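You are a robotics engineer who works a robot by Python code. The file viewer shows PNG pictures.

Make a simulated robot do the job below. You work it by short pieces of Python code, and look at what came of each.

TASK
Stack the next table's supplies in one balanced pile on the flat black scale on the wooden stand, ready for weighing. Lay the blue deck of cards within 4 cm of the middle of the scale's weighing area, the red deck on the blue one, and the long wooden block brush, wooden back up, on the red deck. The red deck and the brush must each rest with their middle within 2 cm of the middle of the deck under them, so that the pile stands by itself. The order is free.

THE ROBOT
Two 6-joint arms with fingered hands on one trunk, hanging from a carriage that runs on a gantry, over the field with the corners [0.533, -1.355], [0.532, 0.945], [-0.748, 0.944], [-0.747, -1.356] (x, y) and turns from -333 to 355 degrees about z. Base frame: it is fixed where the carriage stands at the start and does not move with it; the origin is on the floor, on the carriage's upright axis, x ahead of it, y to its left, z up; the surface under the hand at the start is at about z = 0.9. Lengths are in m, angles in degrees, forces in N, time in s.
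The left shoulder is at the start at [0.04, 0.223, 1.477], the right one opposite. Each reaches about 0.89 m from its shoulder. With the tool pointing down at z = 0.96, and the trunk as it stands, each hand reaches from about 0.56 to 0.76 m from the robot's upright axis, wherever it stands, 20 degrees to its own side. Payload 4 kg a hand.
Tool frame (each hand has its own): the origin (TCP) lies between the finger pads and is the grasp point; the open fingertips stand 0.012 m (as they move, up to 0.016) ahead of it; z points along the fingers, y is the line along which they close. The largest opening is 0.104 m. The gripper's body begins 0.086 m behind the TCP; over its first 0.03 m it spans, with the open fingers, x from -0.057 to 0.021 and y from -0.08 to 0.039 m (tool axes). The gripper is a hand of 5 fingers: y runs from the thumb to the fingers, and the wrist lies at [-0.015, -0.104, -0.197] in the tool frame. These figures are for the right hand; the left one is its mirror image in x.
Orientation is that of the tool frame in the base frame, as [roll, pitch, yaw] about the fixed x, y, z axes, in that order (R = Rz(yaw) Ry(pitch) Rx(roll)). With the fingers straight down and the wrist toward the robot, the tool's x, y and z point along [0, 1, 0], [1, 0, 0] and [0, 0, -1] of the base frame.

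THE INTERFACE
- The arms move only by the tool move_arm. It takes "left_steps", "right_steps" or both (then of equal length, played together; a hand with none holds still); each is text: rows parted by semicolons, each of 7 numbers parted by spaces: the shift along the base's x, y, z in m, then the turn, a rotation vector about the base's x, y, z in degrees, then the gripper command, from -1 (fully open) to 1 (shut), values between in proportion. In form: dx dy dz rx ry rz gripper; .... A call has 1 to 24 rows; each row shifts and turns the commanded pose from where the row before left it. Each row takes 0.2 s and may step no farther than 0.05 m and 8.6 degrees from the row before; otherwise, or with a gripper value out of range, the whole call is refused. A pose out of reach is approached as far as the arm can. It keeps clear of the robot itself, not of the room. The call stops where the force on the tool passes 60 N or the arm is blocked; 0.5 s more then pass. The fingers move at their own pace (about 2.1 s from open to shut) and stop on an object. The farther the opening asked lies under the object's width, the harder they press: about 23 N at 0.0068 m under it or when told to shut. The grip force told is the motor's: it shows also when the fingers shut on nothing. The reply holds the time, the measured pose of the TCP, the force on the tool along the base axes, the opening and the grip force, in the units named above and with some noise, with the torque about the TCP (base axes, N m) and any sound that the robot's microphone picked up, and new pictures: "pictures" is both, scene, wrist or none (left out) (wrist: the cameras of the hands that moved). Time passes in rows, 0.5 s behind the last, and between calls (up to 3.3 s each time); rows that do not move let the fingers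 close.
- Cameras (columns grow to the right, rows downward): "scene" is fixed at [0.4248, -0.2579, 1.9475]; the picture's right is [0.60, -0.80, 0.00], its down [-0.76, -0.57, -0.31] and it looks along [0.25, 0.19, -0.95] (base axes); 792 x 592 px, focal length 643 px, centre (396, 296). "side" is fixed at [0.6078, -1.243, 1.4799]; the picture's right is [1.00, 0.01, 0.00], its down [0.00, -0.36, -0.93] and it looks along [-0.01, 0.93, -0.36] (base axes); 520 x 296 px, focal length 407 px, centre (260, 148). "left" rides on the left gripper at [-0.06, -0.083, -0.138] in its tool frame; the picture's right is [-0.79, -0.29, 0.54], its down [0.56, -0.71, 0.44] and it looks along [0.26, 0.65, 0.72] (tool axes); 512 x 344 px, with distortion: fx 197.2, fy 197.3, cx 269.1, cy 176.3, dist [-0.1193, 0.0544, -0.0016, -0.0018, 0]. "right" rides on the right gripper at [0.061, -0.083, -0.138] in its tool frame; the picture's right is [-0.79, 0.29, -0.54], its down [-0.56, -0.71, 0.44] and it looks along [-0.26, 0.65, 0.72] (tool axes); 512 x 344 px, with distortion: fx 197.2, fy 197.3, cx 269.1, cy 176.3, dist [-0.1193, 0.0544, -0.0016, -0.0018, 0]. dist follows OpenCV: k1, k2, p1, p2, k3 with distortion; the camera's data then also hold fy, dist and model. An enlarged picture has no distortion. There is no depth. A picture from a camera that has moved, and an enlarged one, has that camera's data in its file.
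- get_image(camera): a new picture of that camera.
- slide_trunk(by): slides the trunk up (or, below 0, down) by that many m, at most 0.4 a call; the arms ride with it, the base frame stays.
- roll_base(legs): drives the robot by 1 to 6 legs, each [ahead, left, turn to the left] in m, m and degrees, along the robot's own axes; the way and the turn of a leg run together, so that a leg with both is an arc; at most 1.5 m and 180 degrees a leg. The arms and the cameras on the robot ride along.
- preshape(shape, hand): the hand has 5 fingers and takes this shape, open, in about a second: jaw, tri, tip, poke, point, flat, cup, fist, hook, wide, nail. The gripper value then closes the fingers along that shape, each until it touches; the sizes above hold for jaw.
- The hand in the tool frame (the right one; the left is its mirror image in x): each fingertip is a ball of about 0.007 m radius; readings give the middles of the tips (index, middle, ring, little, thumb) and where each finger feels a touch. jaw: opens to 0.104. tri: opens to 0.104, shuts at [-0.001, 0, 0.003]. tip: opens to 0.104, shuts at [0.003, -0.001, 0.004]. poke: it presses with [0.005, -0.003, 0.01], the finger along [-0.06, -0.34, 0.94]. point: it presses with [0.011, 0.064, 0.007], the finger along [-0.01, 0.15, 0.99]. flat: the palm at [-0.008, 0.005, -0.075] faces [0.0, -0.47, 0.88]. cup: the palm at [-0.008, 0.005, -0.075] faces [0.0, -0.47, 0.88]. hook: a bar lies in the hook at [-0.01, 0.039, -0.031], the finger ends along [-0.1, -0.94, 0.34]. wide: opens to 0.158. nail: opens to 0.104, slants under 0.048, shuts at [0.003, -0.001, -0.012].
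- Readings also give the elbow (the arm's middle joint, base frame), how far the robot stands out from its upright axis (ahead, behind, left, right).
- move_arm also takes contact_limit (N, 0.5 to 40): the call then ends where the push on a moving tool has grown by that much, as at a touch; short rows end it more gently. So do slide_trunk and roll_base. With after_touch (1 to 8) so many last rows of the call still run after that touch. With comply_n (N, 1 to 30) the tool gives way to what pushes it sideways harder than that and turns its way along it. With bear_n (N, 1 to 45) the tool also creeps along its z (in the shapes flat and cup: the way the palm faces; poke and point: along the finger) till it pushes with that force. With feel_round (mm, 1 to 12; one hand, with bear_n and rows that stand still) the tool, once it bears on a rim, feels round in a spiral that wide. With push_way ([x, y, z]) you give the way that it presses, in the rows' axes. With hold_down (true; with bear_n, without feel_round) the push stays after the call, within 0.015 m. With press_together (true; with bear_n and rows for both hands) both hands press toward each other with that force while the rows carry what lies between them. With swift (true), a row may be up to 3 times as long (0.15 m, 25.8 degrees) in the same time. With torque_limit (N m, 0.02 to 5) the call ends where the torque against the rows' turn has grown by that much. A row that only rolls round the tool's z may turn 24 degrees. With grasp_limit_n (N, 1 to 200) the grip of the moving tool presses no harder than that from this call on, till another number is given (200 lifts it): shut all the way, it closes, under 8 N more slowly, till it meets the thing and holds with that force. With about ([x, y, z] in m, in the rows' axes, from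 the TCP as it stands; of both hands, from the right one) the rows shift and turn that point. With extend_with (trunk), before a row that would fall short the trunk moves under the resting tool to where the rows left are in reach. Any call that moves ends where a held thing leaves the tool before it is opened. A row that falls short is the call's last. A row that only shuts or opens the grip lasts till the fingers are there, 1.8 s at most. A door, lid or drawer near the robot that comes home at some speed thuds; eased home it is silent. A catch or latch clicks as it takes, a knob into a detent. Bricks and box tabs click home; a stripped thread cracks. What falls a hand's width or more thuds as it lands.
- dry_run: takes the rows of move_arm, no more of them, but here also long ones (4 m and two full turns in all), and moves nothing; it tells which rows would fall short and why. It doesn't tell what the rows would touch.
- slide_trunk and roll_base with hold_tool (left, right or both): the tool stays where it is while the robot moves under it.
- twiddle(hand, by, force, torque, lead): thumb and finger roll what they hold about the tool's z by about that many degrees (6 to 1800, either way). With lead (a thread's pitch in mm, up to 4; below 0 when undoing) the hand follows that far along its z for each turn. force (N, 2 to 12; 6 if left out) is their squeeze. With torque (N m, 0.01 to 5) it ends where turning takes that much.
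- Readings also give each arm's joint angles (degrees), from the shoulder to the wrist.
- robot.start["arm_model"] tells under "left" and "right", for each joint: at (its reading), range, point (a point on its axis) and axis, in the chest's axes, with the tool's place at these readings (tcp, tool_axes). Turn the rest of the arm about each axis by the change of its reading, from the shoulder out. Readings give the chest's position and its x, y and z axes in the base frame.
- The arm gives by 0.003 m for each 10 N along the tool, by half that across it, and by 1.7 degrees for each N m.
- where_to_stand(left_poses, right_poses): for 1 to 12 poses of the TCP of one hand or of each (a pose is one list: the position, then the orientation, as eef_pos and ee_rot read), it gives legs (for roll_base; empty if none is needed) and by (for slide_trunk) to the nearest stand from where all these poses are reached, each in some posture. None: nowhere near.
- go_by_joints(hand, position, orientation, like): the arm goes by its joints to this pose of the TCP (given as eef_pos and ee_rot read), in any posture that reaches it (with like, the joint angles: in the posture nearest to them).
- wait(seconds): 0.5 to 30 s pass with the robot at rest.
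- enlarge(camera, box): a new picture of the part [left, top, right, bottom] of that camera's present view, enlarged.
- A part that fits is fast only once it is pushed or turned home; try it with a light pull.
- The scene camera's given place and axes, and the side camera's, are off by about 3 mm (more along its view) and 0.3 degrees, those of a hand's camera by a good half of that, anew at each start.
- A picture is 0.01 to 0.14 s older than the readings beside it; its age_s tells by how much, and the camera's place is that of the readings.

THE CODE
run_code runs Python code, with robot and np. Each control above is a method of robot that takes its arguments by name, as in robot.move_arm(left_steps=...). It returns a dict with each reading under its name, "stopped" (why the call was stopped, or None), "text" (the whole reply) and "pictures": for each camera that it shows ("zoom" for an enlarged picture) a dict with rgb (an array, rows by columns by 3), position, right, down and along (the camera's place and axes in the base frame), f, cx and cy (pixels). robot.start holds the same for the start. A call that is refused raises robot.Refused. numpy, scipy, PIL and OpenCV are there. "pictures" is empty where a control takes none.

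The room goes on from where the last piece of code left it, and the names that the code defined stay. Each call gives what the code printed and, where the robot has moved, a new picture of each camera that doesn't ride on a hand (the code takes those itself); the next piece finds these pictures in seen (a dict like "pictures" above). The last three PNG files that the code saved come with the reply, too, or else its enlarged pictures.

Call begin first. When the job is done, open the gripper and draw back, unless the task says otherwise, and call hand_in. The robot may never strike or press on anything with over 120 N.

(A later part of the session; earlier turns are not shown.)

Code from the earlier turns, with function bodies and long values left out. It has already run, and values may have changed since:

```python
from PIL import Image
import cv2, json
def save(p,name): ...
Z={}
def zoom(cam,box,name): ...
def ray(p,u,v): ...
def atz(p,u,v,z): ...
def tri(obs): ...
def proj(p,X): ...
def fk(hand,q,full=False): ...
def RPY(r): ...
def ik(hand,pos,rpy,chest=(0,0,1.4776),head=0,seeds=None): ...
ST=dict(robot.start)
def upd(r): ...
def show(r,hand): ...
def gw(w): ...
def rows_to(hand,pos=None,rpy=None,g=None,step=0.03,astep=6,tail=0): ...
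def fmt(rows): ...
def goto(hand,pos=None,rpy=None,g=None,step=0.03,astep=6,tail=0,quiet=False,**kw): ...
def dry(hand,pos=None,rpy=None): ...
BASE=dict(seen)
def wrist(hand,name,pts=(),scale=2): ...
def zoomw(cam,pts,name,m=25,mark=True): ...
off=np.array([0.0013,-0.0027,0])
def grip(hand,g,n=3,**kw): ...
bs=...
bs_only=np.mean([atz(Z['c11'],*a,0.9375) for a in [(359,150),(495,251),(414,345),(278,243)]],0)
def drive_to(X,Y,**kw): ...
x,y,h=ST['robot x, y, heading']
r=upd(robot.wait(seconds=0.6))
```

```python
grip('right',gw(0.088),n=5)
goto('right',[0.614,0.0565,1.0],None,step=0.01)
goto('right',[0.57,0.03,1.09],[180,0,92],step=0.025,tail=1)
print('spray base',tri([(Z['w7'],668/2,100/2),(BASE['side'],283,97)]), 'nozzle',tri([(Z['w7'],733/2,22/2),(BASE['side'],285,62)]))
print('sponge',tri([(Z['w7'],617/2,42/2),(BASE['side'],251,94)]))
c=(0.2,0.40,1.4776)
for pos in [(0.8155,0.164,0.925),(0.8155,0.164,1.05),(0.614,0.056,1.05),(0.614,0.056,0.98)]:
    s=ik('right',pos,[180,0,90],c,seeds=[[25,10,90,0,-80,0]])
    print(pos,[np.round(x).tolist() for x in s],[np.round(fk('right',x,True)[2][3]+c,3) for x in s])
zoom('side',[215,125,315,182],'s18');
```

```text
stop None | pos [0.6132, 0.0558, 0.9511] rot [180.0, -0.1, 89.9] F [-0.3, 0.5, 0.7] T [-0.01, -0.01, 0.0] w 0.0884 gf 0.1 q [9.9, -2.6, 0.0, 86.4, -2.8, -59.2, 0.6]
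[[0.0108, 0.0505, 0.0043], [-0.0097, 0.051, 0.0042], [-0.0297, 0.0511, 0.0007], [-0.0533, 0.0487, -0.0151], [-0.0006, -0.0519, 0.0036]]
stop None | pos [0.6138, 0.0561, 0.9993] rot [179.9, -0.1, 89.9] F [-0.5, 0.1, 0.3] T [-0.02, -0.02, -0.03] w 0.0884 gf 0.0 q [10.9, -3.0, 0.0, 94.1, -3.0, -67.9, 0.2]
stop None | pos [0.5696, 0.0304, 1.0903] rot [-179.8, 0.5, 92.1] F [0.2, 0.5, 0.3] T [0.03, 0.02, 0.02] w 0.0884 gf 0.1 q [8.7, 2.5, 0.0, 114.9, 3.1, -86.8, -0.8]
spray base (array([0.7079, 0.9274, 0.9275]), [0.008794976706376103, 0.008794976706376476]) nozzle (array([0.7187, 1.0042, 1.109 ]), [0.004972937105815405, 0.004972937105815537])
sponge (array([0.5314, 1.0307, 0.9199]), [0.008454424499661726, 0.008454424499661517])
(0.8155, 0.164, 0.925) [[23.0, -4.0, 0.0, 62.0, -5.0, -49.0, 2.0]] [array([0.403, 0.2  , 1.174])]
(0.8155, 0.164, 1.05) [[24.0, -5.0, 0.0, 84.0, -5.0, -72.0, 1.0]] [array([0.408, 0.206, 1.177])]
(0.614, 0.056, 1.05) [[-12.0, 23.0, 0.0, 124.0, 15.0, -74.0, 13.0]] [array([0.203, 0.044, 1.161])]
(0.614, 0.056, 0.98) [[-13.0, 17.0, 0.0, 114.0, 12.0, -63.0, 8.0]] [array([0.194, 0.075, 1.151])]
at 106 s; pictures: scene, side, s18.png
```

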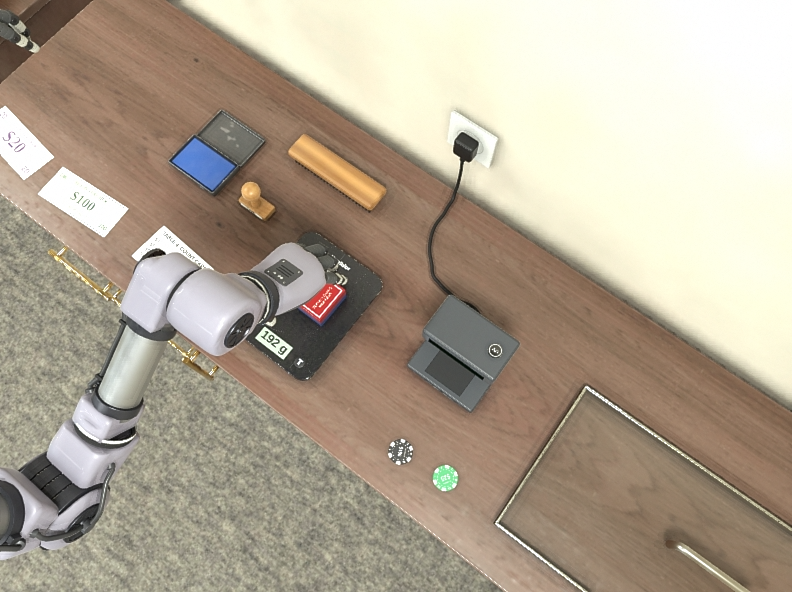

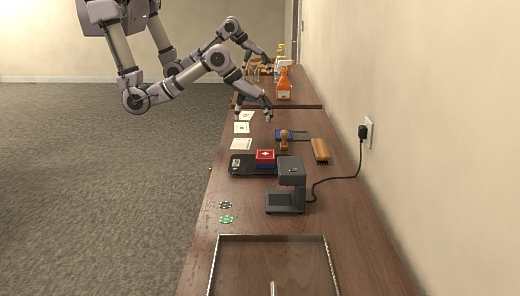

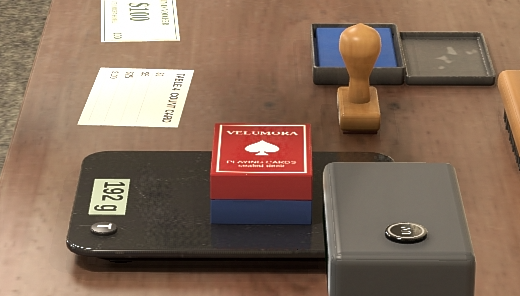

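```python
r=drive_to(0.2,0.41); show(r,'right'); show(r,'left')
zoom('scene',[215,215,415,400],'c19'); zoom('scene',[270,115,410,225],'br_s2')
brp=np.array([[0.793,0.0771,0.937],[0.8356,0.0767,0.937],[0.8354,0.2582,0.937],[0.7934,0.2577,0.937]])+off
print(brp.mean(0))
dry('right',[0.8157,0.1645,0.925],[180,0,90])
goto('right',[0.8157,0.1645,1.04],[180,0,90],g=gw(0.075),step=0.02)
goto('right',[0.8157,0.1645,0.965],[180,0,90],step=0.012,tail=1,contact_limit=5)
wrist('right','w19',brp); zoom('side',[270,110,370,175],'s19');
```

```text
[0.2, 0.4068, 0.4] None
stop None | pos [0.6988, 0.1314, 1.0894] rot [-179.8, 0.5, 92.1] F [0.1, 0.0, -0.1] T [-0.03, 0.02, 0.04] w 0.0884 gf 0.1 q [8.7, 2.5, 0.0, 114.9, 3.0, -86.8, -0.8]
stop None | pos [0.6967, 0.6898, 1.1411] rot [180.0, 0.0, 90.3] F [-0.2, 0.6, -0.2] T [0.02, 0.0, -0.02] w 0.1034 gf 0.0 q [13.2, 2.2, 0.0, 119.5, 2.0, -95.7, 1.1]
[0.8156 0.1647 0.937 ]
every row is in reach
right fingertips at the last pose, as now bent (base frame): [[0.866, 0.176, 0.921], [0.866, 0.156, 0.921], [0.866, 0.136, 0.925], [0.864, 0.113, 0.94], [0.763, 0.165, 0.922]]
stop None | pos [0.8151, 0.1659, 1.039] rot [179.8, 0.0, 90.3] F [-0.4, 0.0, 0.2] T [-0.02, -0.03, 0.0] w 0.0749 gf 0.0 q [24.1, -3.3, 0.0, 82.6, -3.4, -69.5, 0.5]
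stop None | pos [0.8159, 0.1646, 0.966] rot [180.0, 0.0, 89.8] F [0.8, -0.3, 0.0] T [0.0, 0.02, 0.01] w 0.0749 gf 0.1 q [23.0, -2.9, 0.0, 70.6, -3.7, -56.5, 1.7]
at 113 s; pictures: scene, side, br_s2.png, w19.png, s19.png
```

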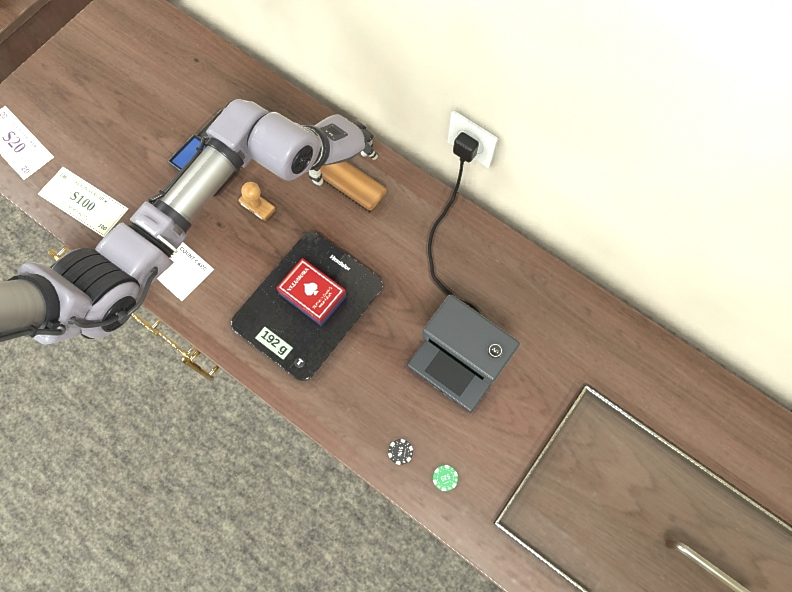

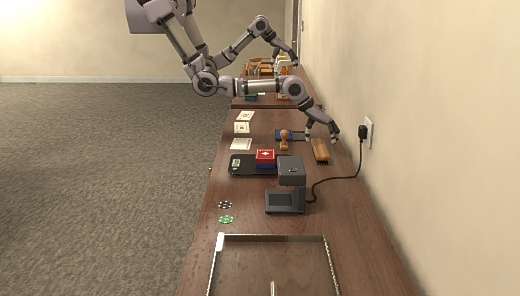

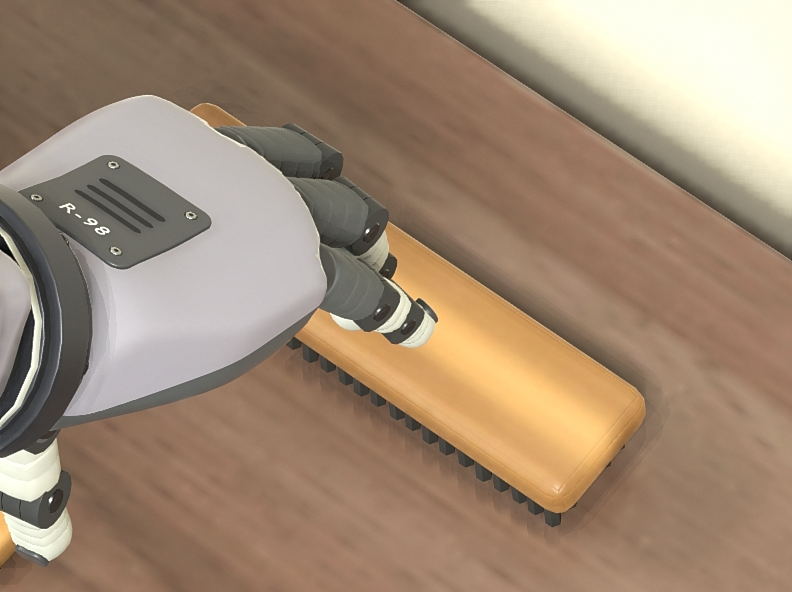

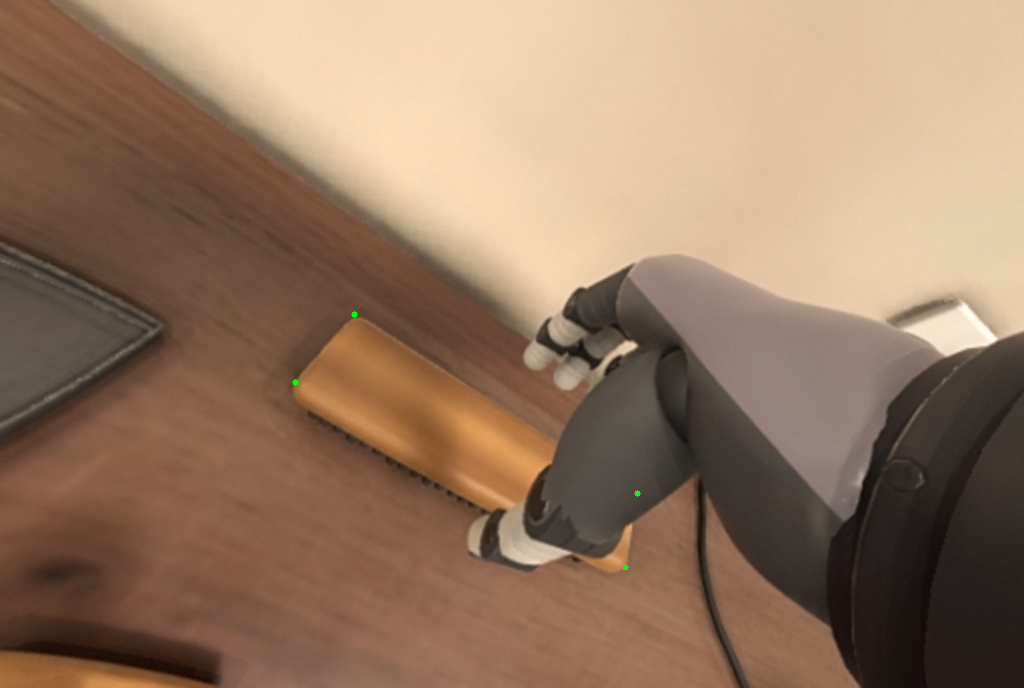

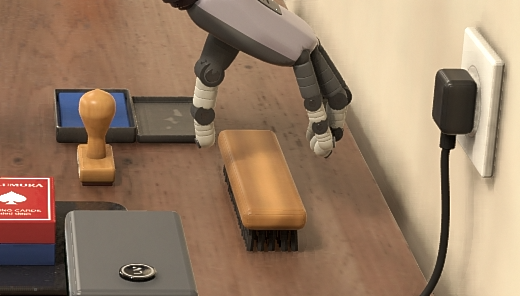

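```python
goto('right',[0.8157,0.1645,0.9315],[180,0,90],step=0.005,tail=1,contact_limit=4)
wrist('right','w20',brp); zoom('side',[280,120,367,170],'s20');
```

```text
stop None | pos [0.8157, 0.163, 0.9311] rot [180.0, 0.0, 89.8] F [-0.5, -0.2, -1.0] T [-0.02, 0.01, -0.01] w 0.0749 gf 0.0 q [23.7, -2.5, 0.0, 63.1, -3.5, -49.7, 2.1]
at 115 s; pictures: scene, side, w20.png, s20.png
```

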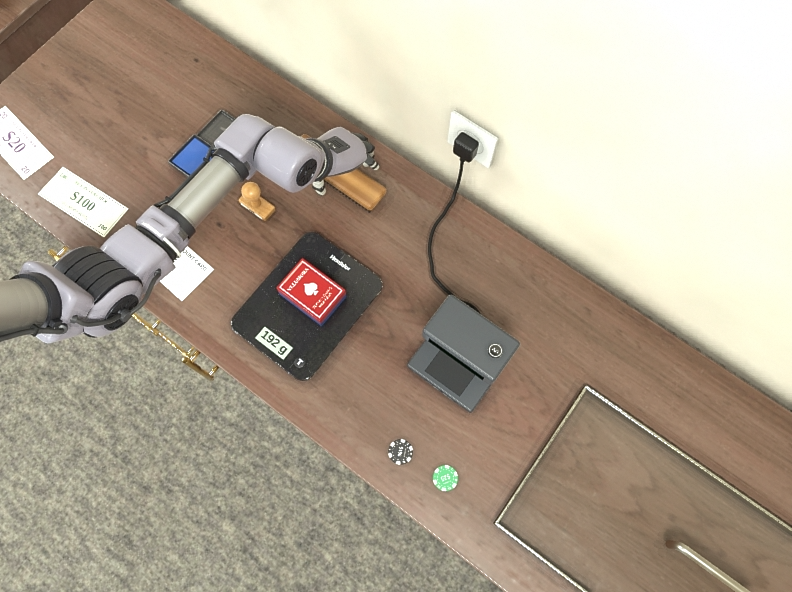

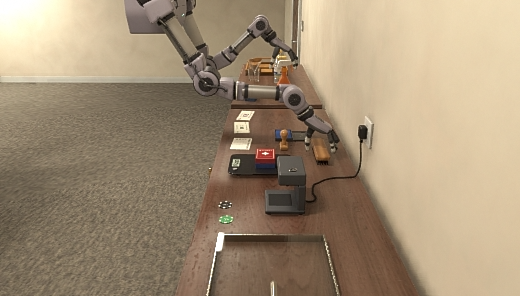

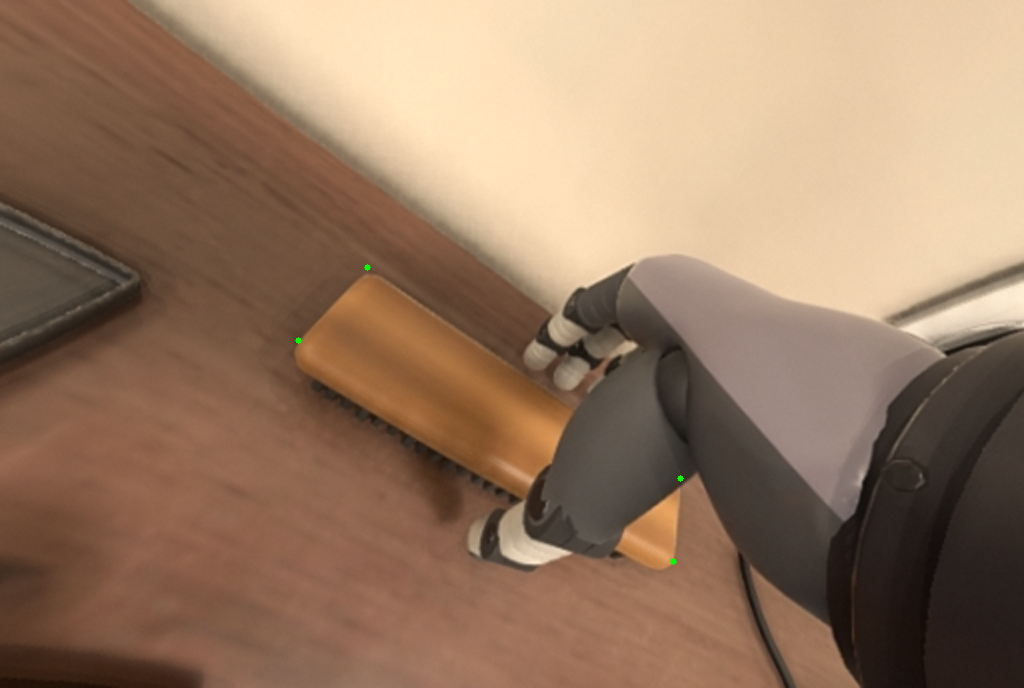

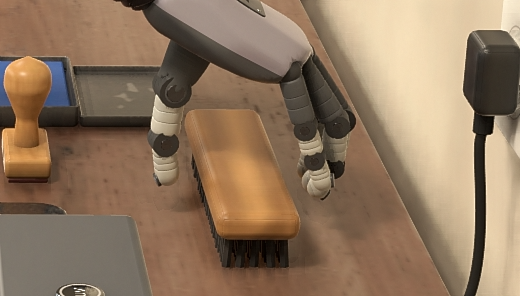

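```python
r=grip('right',gw(0.028),n=6,grasp_limit_n=12)
GBR=np.array(ST['right_eef_pos'])
wrist('right','w21',brp)
if 0.035<r['right_gripper_width']<0.055:
    goto('right',GBR+[0,0,0.03],None,step=0.006,tail=1)
wrist('right','w22'); zoom('side',[280,110,367,170],'s22');
```

```text
stop None | pos [0.8159, 0.1631, 0.9314] rot [179.9, 0.1, 89.8] F [0.4, 0.1, 0.0] T [-0.04, -0.04, 0.0] w 0.043 gf 12.1 q [23.7, -2.6, 0.0, 63.1, -3.7, -49.7, 2.1]
    right_touch: [[0.0073, 0.0238, 0.0037], [-0.0103, 0.0245, 0.0039], [-0.0281, 0.024, 0.001], [-0.0482, 0.0226, -0.0053], [0.0001, -0.026, 0.004]]
[[0.0074, 0.0286, 0.004], [-0.01, 0.0291, 0.0031], [-0.0274, 0.0292, 0.0004], [-0.048, 0.0228, -0.0124], [0.0015, -0.0314, 0.0024]]
stop None | pos [0.8157, 0.1639, 0.9617] rot [-179.7, -0.1, 90.1] F [-0.9, 0.0, -1.8] T [0.01, -0.03, 0.0] w 0.043 gf 12.5 q [23.3, -2.7, 0.0, 69.6, -3.1, -56.2, 1.2]
    right_touch: [[0.0078, 0.024, 0.0047], [-0.0104, 0.0244, 0.0043], [-0.0278, 0.0241, 0.0003], -, [-0.0003, -0.0261, 0.0036]]
at 119 s; pictures: scene, side, w21.png, w22.png, s22.png
```

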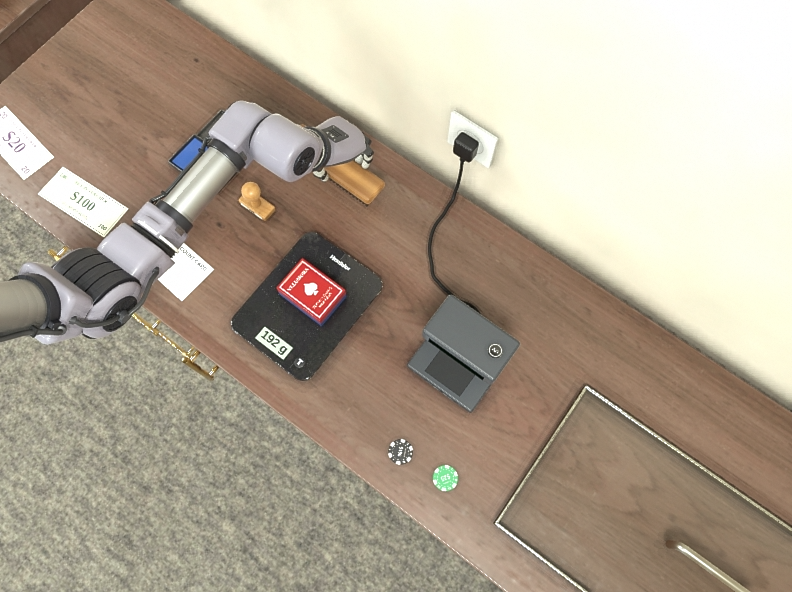

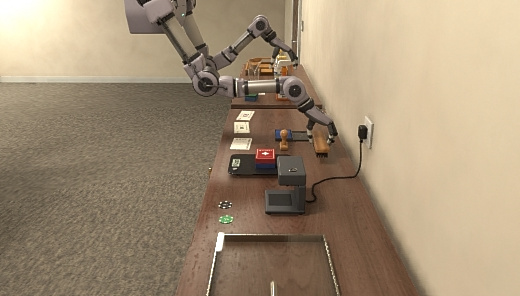

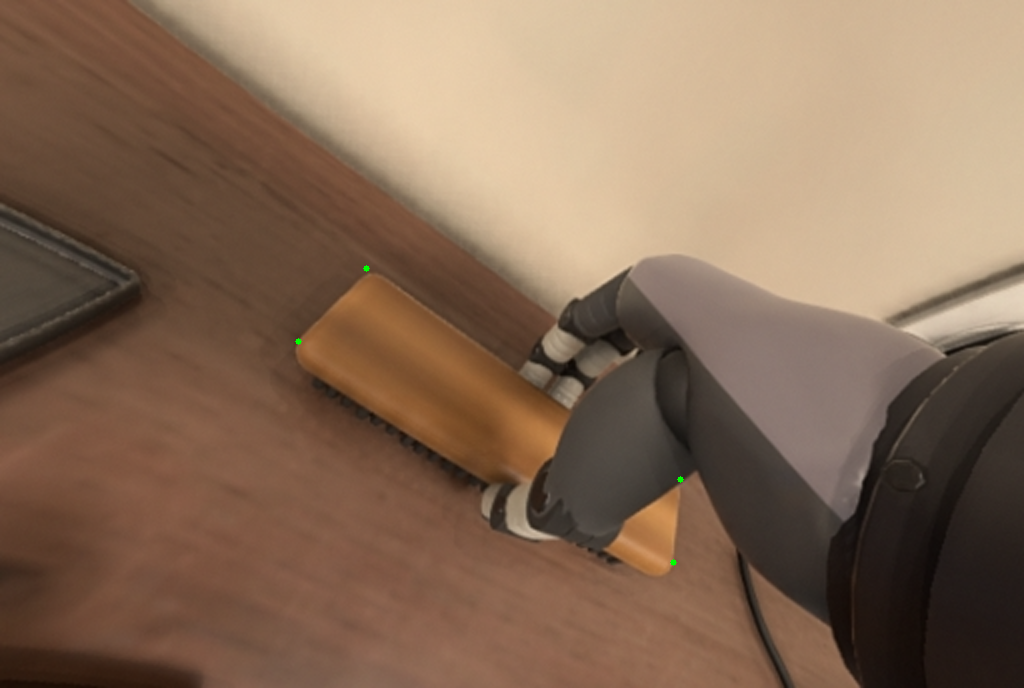

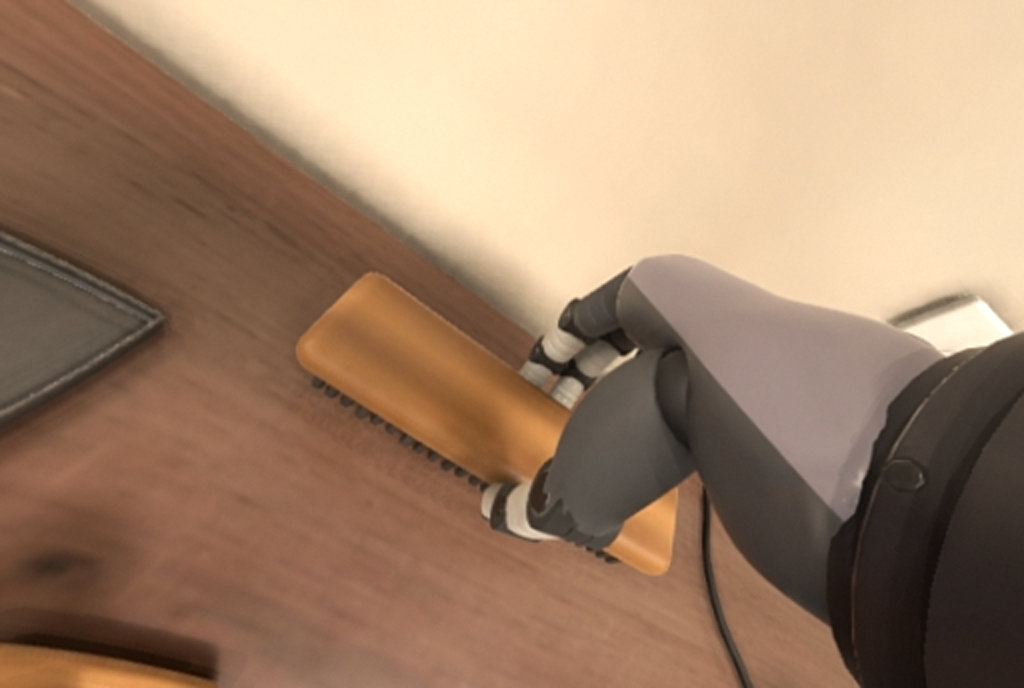

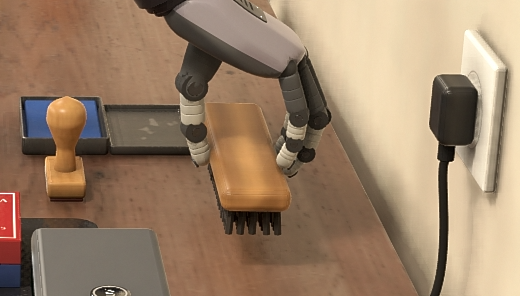

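```python
goto('right',[0.812,0.16,1.06],[180,0,90],step=0.015)
dry('right',[0.614,0.054,1.05],[180,0,90])
goto('right',[0.75,0.07,1.06],[180,0,90],step=0.018)
goto('right',[0.614,0.054,1.05],[180,0,90],step=0.018)
goto('right',[0.614,0.054,1.005],[180,0,90],step=0.01,tail=1,contact_limit=3)
wrist('right','w23'); zoom('side',[215,115,325,182],'s23'); zoom('scene',[215,215,415,400],'c23');
Image.fromarray(np.asarray(Z['c19']['rgb']).astype(np.uint8)).save('c19b.png')
```

```text
stop None | pos [0.8119, 0.1596, 1.0588] rot [-179.8, -0.1, 90.1] F [-1.4, 0.4, -1.1] T [0.01, -0.01, 0.01] w 0.043 gf 12.2 q [24.5, -2.7, 0.0, 85.9, -2.7, -73.5, 0.4]
    right_touch: [[0.0084, 0.0231, 0.0036], [-0.0107, 0.0236, 0.0039], [-0.0282, 0.0244, 0.0008], -, [0.0002, -0.0256, 0.0034]]
every row is in reach
right fingertips at the last pose, as now bent (base frame): [[0.643, 0.062, 1.046], [0.643, 0.044, 1.046], [0.643, 0.026, 1.049], [0.637, 0.006, 1.062], [0.583, 0.055, 1.047]]
stop None | pos [0.7496, 0.0695, 1.0611] rot [179.7, 0.2, 90.1] F [-0.5, 0.4, -0.4] T [-0.02, -0.01, -0.03] w 0.0424 gf 11.7 q [14.2, 12.6, 0.0, 99.9, 11.6, -76.6, 2.2]
    right_touch: [[0.0081, 0.0236, 0.0042], [-0.0096, 0.024, 0.0039], [-0.0281, 0.0237, 0.0006], [-0.0495, 0.0233, -0.0059], [0.0007, -0.0261, 0.0028]]
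stop None | pos [0.616, 0.0546, 1.0485] rot [-179.9, -0.1, 90.0] F [0.0, 0.3, -0.9] T [0.0, -0.04, 0.02] w 0.0424 gf 12.1 q [-11.8, 25.5, 0.0, 123.2, 17.2, -72.3, 14.5]
    right_touch: [[0.0077, 0.0247, 0.0036], [-0.0096, 0.0234, 0.0042], [-0.0274, 0.0245, 0.0004], -, [0.0001, -0.0259, 0.003]]
stop None | pos [0.6131, 0.0543, 1.0069] rot [-179.9, -0.1, 90.1] F [-0.9, -0.2, -1.9] T [0.01, 0.0, 0.02] w 0.0424 gf 12.4 q [-13.2, 22.0, 0.0, 117.2, 15.1, -65.7, 11.0]
    right_touch: [[0.0088, 0.0236, 0.0039], [-0.0103, 0.0233, 0.0039], [-0.0284, 0.0239, 0.0002], -, [-0.0004, -0.0267, 0.0025]]
at 127 s; pictures: scene, side, s23.png, c23.png, c19b.png
```

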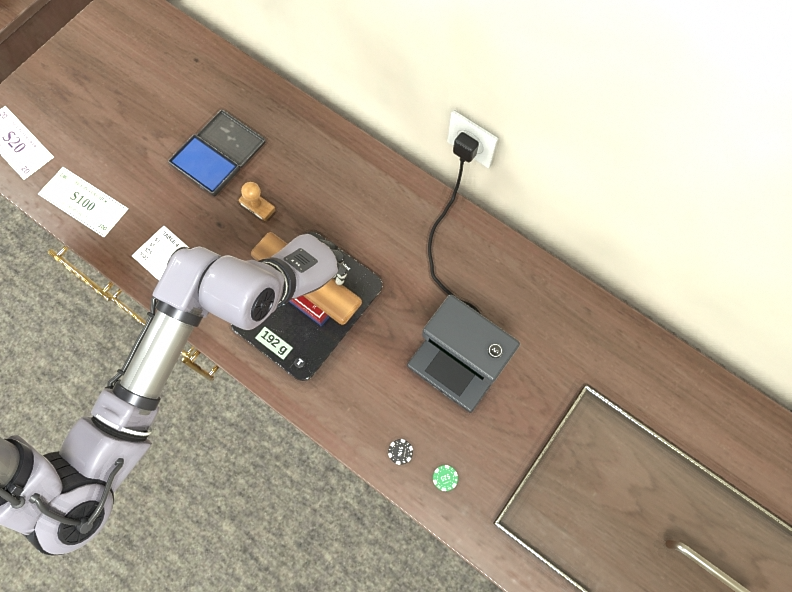

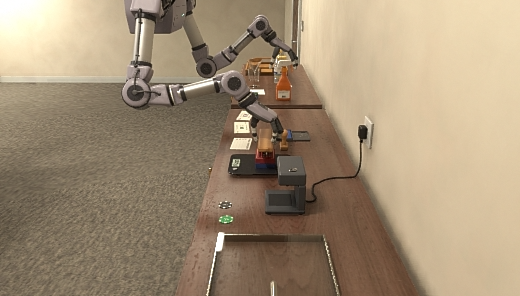

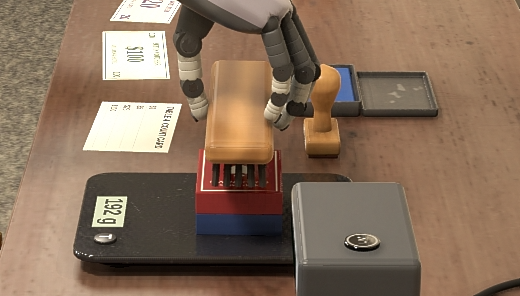

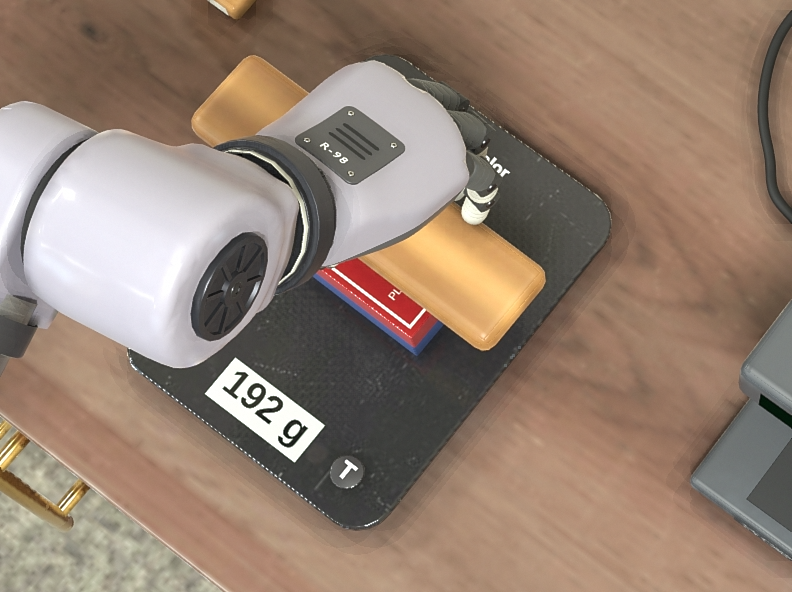

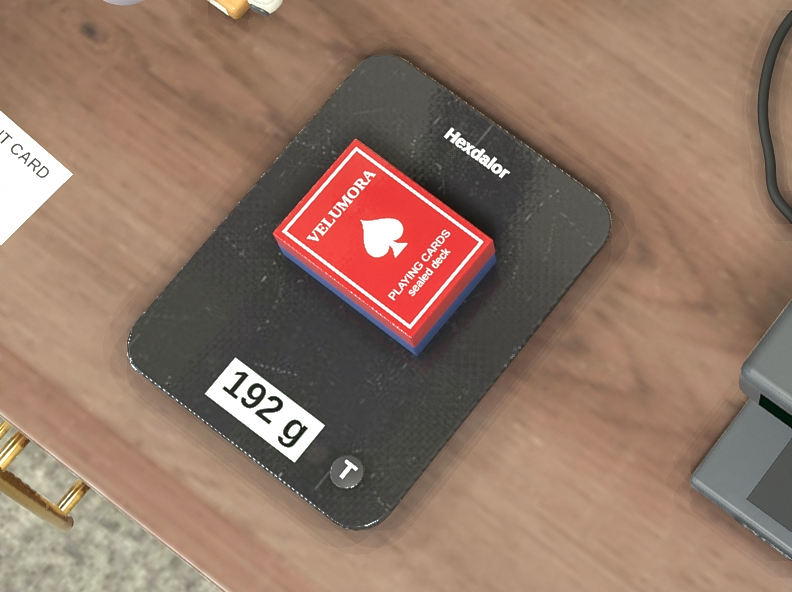

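```python
rc=np.mean([atz(Z['c19'],*a,0.956) for a in [(356,139),(494,240),(411,335),(274,233)]],0)
zt=ST['right_eef_pos'][2]+0.003
bc=np.array([atz(Z['c23'],*a,zt) for a in [(252,54),(546,272),(485,349),(190,123)]])
print('red',rc,'brush',bc,bc.mean(0))
d=rc-bc.mean(0); print(d)
p0=np.array(ST['right_eef_pos']); tgt=p0+np.clip(d,-0.005,0.005); 
goto('right',[tgt[0],tgt[1],0.994],[180,0,90],step=0.004,tail=1,contact_limit=3)
goto('right',[tgt[0],tgt[1],0.981],[180,0,90],step=0.0015,contact_limit=2.5)
r=upd(robot.wait(seconds=0.6)); show(r,'right')
zoom('side',[215,115,325,182],'s24'); zoom('scene',[215,215,415,400],'c24'); wrist('right','w24');
```

```text
red [0.6138 0.0572 0.956 ] brush [[ 0.6382  0.1527  1.0099]
 [ 0.6361 -0.0337  1.0099]
 [ 0.5886 -0.0342  1.0099]
 [ 0.5918  0.1531  1.0099]] [0.6137 0.0595 1.0099]
[ 0.0001 -0.0023 -0.0539]
stop None | pos [0.6124, 0.0525, 0.9923] rot [179.9, 0.0, 89.6] F [0.2, -0.4, -0.7] T [-0.01, -0.01, 0.01] w 0.0424 gf 12.1 q [-13.4, 21.1, 0.0, 115.0, 14.4, -63.5, 10.5]
    right_touch: [[0.0079, 0.0242, 0.0043], [-0.0103, 0.0245, 0.0037], [-0.0282, 0.023, 0.0001], -, [-0.001, -0.0266, 0.0033]]
stop stopped in row 7 (right hand): the force on the tool changed by as much as was asked; the commanded pose now lies on the row's line, as far along as the tool got | pos [0.6143, 0.0511, 0.9855] rot [-180.0, 0.0, 90.0] F [-0.2, 0.0, 0.1] T [-0.04, 0.0, 0.02] w 0.0429 gf 12.5 q [-13.3, 21.0, 0.0, 113.6, 14.8, -62.1, 9.4]
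    right_touch: [[0.0074, 0.0252, 0.0037], [-0.0097, 0.0241, 0.004], [-0.0278, 0.0245, 0.0002], [-0.0486, 0.0227, -0.0058], [0.0005, -0.0248, 0.0037]]
stop None | pos [0.6126, 0.0498, 0.9858] rot [-180.0, 0.0, 90.0] F [-0.1, 0.1, 0.7] T [-0.05, -0.01, -0.05] w 0.0421 gf 11.7 q [-13.4, 21.2, 0.0, 113.6, 15.0, -62.1, 9.6]
    right_touch: [[0.0082, 0.0253, 0.0039], [-0.0104, 0.024, 0.0044], [-0.028, 0.0241, 0.0001], [-0.048, 0.0232, -0.0064], [0.0006, -0.0252, 0.0036]]
at 131 s; pictures: scene, side, s24.png, c24.png, w24.png
```

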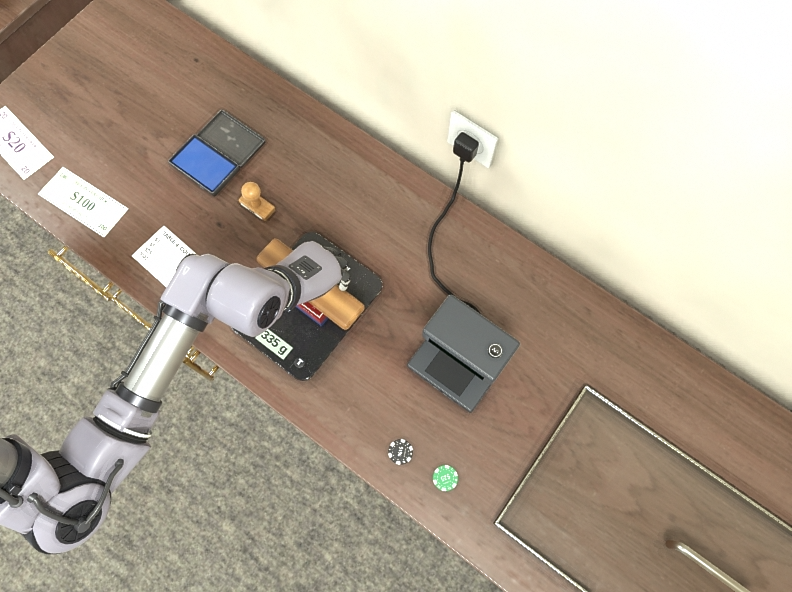

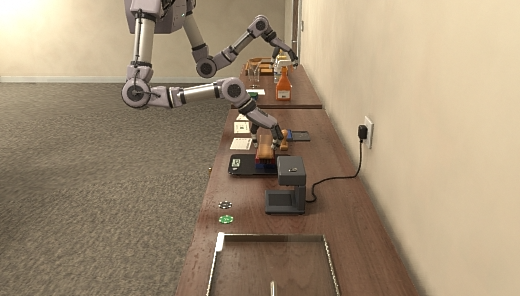

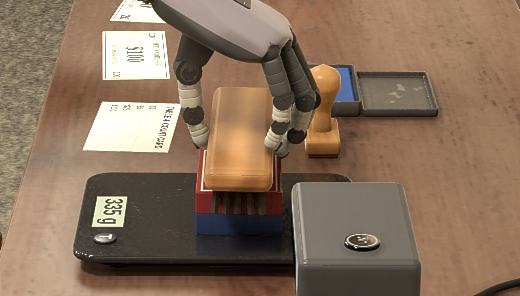

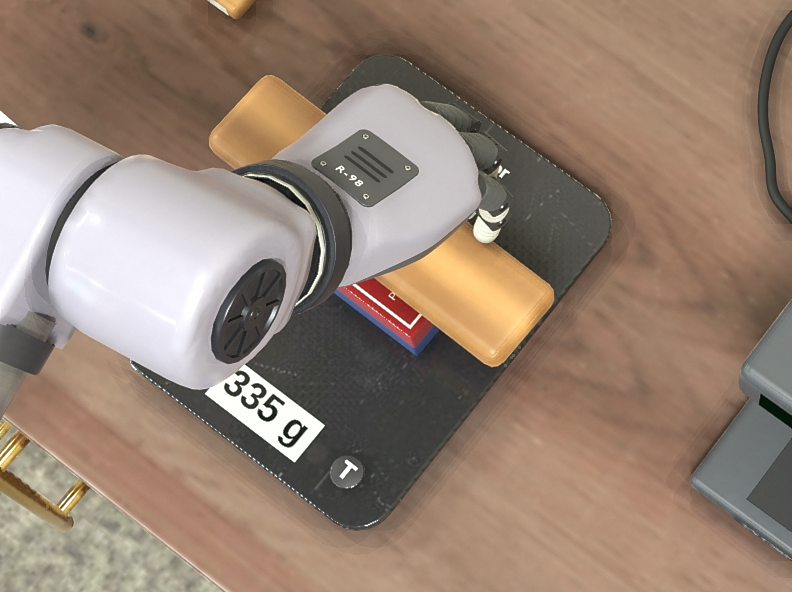

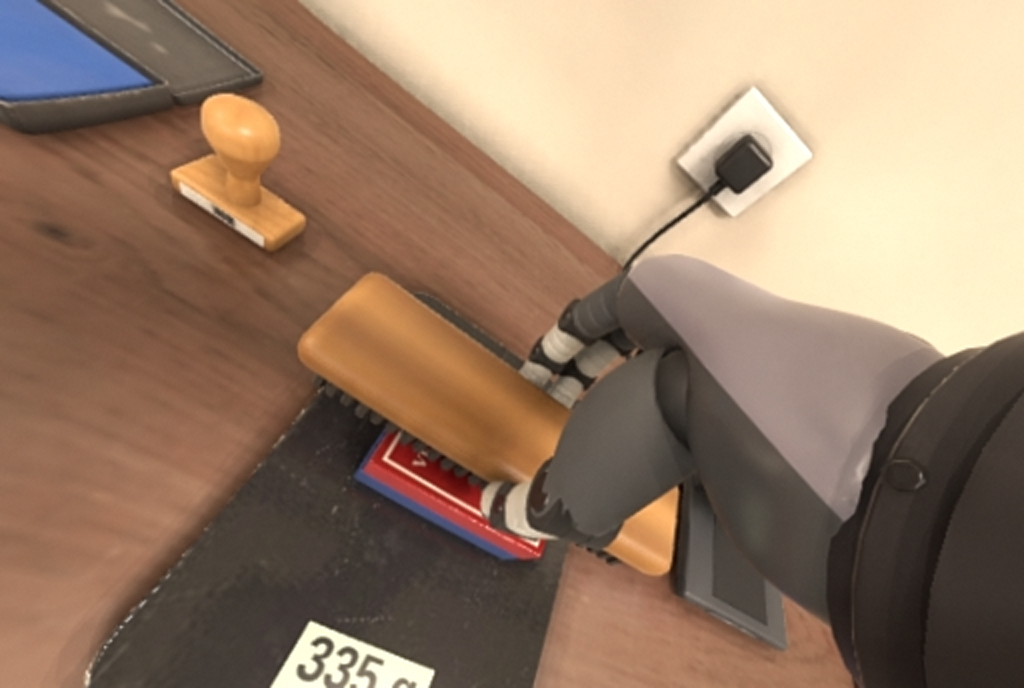

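```python
grip('right',gw(0.06),n=3)
grip('right',gw(0.085),n=3)
p0=np.array(ST['right_eef_pos'])
goto('right',p0+[0,0,0.05],None,step=0.008)
goto('right',p0+[0,0,0.13],None,g=-1,step=0.02)
r=drive_to(-0.12,0.30); show(r,'right'); show(r,'left')
r=upd(robot.wait(seconds=4))
zoom('side',[215,115,325,182],'s25'); zoom('scene',[215,215,415,400],'c25');
```

```text
stop None | pos [0.6128, 0.0503, 0.9858] rot [-179.9, -0.1, 90.0] F [0.2, -0.1, -0.1] T [0.01, 0.0, 0.01] w 0.0615 gf 0.0 q [-13.3, 21.2, 0.0, 113.6, 15.0, -62.1, 9.6]
[[0.0093, 0.0376, 0.0042], [-0.0106, 0.037, 0.0038], [-0.0295, 0.0384, 0.0], [-0.0513, 0.0383, -0.0114], [0.0003, -0.0386, 0.0027]]
stop None | pos [0.6153, 0.0504, 0.9859] rot [-179.9, -0.1, 90.0] F [0.0, 0.0, -0.1] T [0.01, -0.02, 0.01] w 0.0861 gf 0.1 q [-13.3, 21.2, 0.0, 113.6, 15.0, -62.1, 9.6]
[[0.0101, 0.0483, 0.0038], [-0.0105, 0.0489, 0.0037], [-0.031, 0.0501, 0.0], [-0.0514, 0.044, -0.0128], [0.0001, -0.0508, 0.0027]]
stop None | pos [0.6151, 0.0519, 1.0361] rot [-180.0, -0.1, 90.0] F [-0.2, 0.1, 1.3] T [0.01, -0.02, -0.04] w 0.086 gf 0.1 q [-12.9, 25.5, 0.0, 121.5, 17.1, -69.5, 14.0]
stop None | pos [0.6134, 0.0509, 1.1164] rot [-179.9, 0.0, 90.0] F [0.5, 0.7, 0.2] T [0.0, -0.03, -0.01] w 0.0961 gf 0.1 q [-10.8, 35.9, 0.0, 132.0, 23.5, -79.3, 23.7]
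[-0.1215, 0.2999, 0.2] None
stop None | pos [0.2983, -0.0549, 1.114] rot [-179.9, -0.1, 90.1] F [0.2, -0.3, 0.3] T [0.01, -0.01, -0.03] w 0.0961 gf 0.0 q [-10.8, 35.9, 0.0, 132.0, 23.5, -79.2, 23.6]
stop None | pos [0.3796, 0.5838, 1.1387] rot [180.0, 0.0, 90.3] F [-0.4, -0.1, 0.4] T [-0.03, -0.01, 0.03] w 0.1034 gf 0.0 q [13.2, 2.2, 0.0, 119.5, 2.0, -95.7, 1.1]
at 145 s; pictures: scene, side, s25.png, c25.png
```

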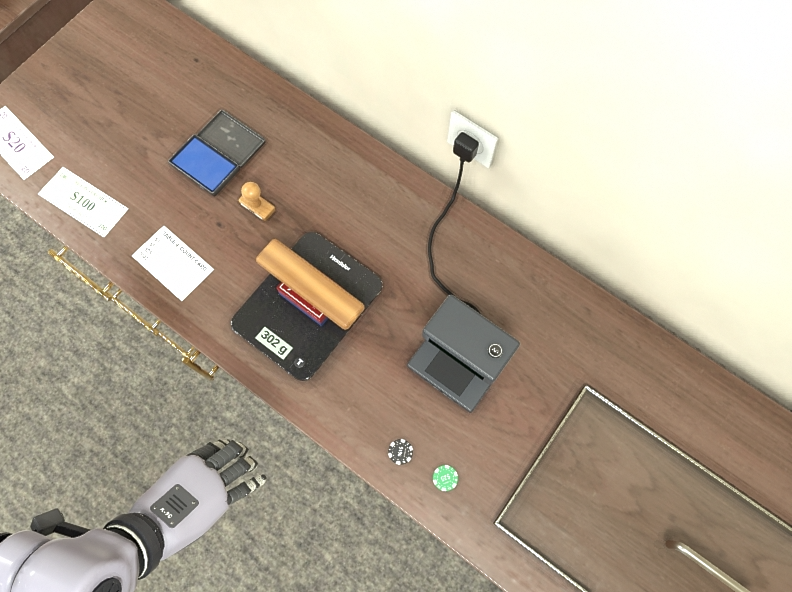

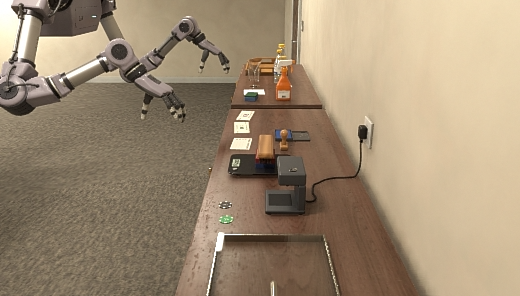

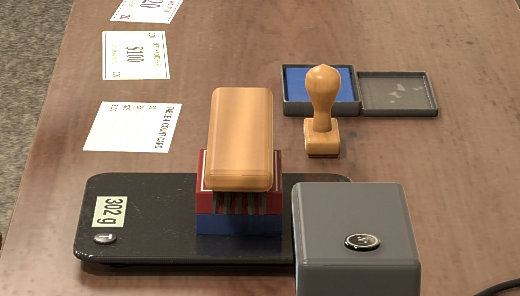

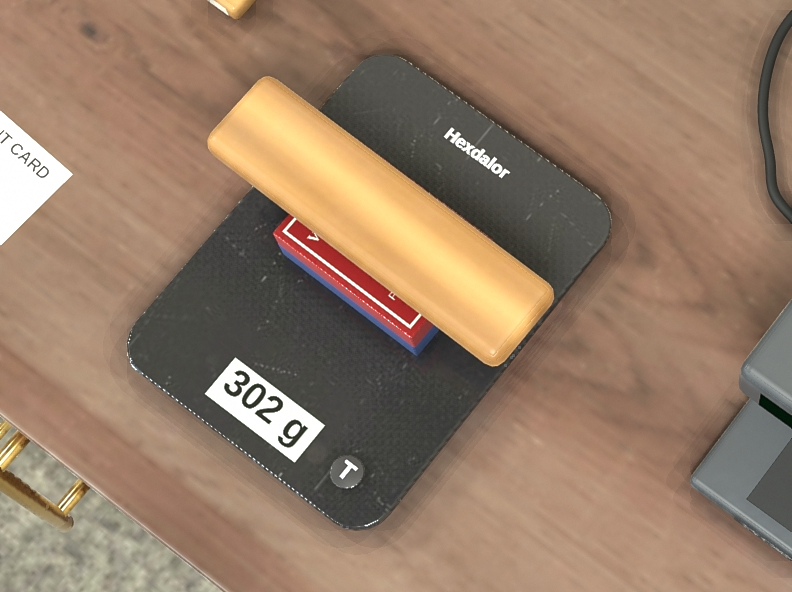

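```python
p=Z['c25']
bc=np.mean([atz(p,*a,0.987) for a in [(268,75),(555,292),(496,366),(206,143)]],0)
print('brush',bc,'red',rc,'blue',bs_only)
print('red corners now',atz(p,274,233,0.956),atz(p,411,335,0.956),'before',atz(Z['c19'],274,233,0.956))
plate=np.mean([atz(p,*a,0.919) for a in [(375,56),(402,57),(607,205),(609,237),(380,521),(345,526),(133,367),(131,335)]],0); print('plate middle',plate)
print('blue-plate',np.linalg.norm((bs_only-plate)[:2]),'red-blue',np.linalg.norm((rc-bs_only)[:2]),'brush-red',np.linalg.norm((bc-rc)[:2]))
r=upd(robot.wait(seconds=5))
now=robot.get_image(camera='scene')['pictures']['scene']
df=np.abs(cv2.GaussianBlur(now['rgb'].astype(np.float32),(3,3),0)-cv2.GaussianBlur(BASE['scene']['rgb'].astype(np.float32),(3,3),0)).max(2)
Image.fromarray(np.clip(df*3,0,255).astype(np.uint8)).save('diff.png')
```

```text
brush [0.6142 0.0555 0.987 ] red [0.6138 0.0572 0.956 ] blue [0.6137 0.0583 0.9375]
red corners now [0.5815 0.1028 0.956 ] [0.5814 0.0129 0.956 ] before [0.5815 0.1028 0.956 ]
plate middle [0.5976 0.0562 0.919 ]
blue-plate 0.016235071730862003 red-blue 0.0010961807077835219 brush-red 0.001730778822369161
at 153 s; pictures: scene, side, diff.png
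```

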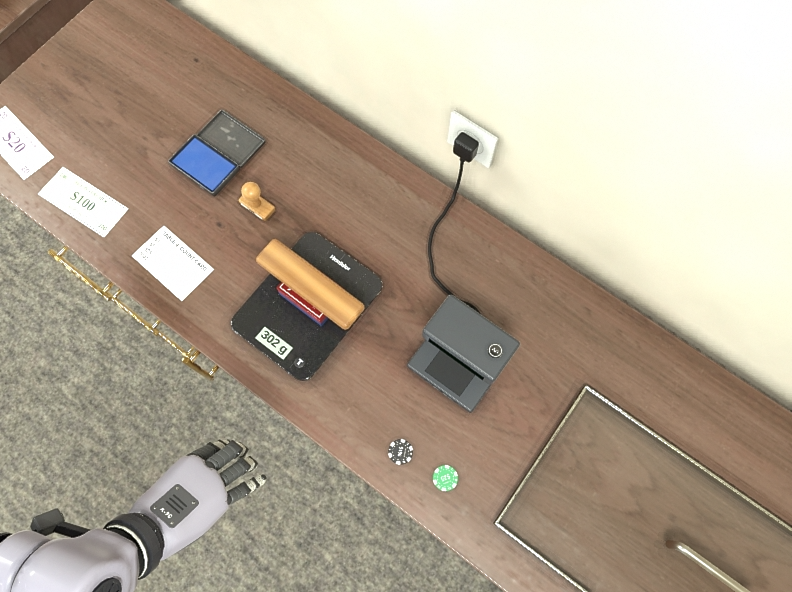

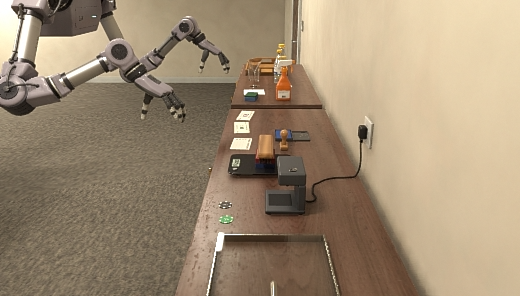

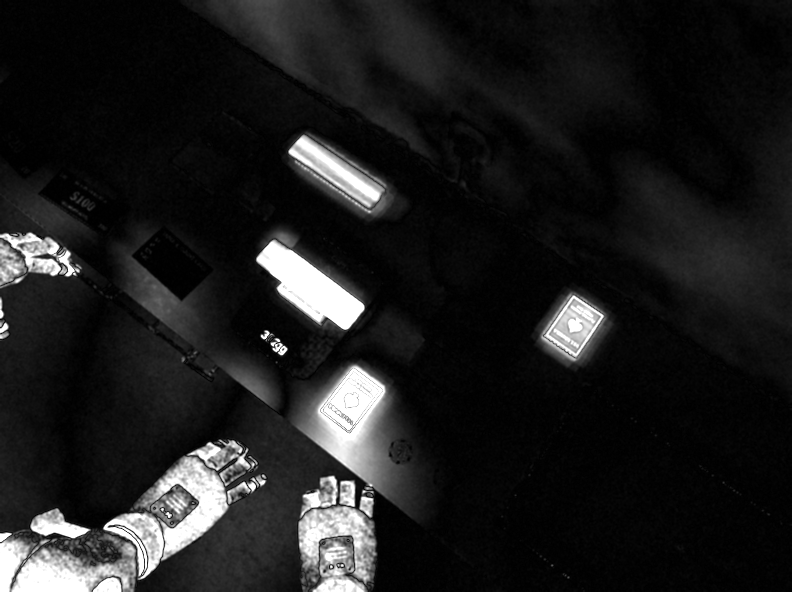

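Request:
hand_in()

```text
Handed in.
```

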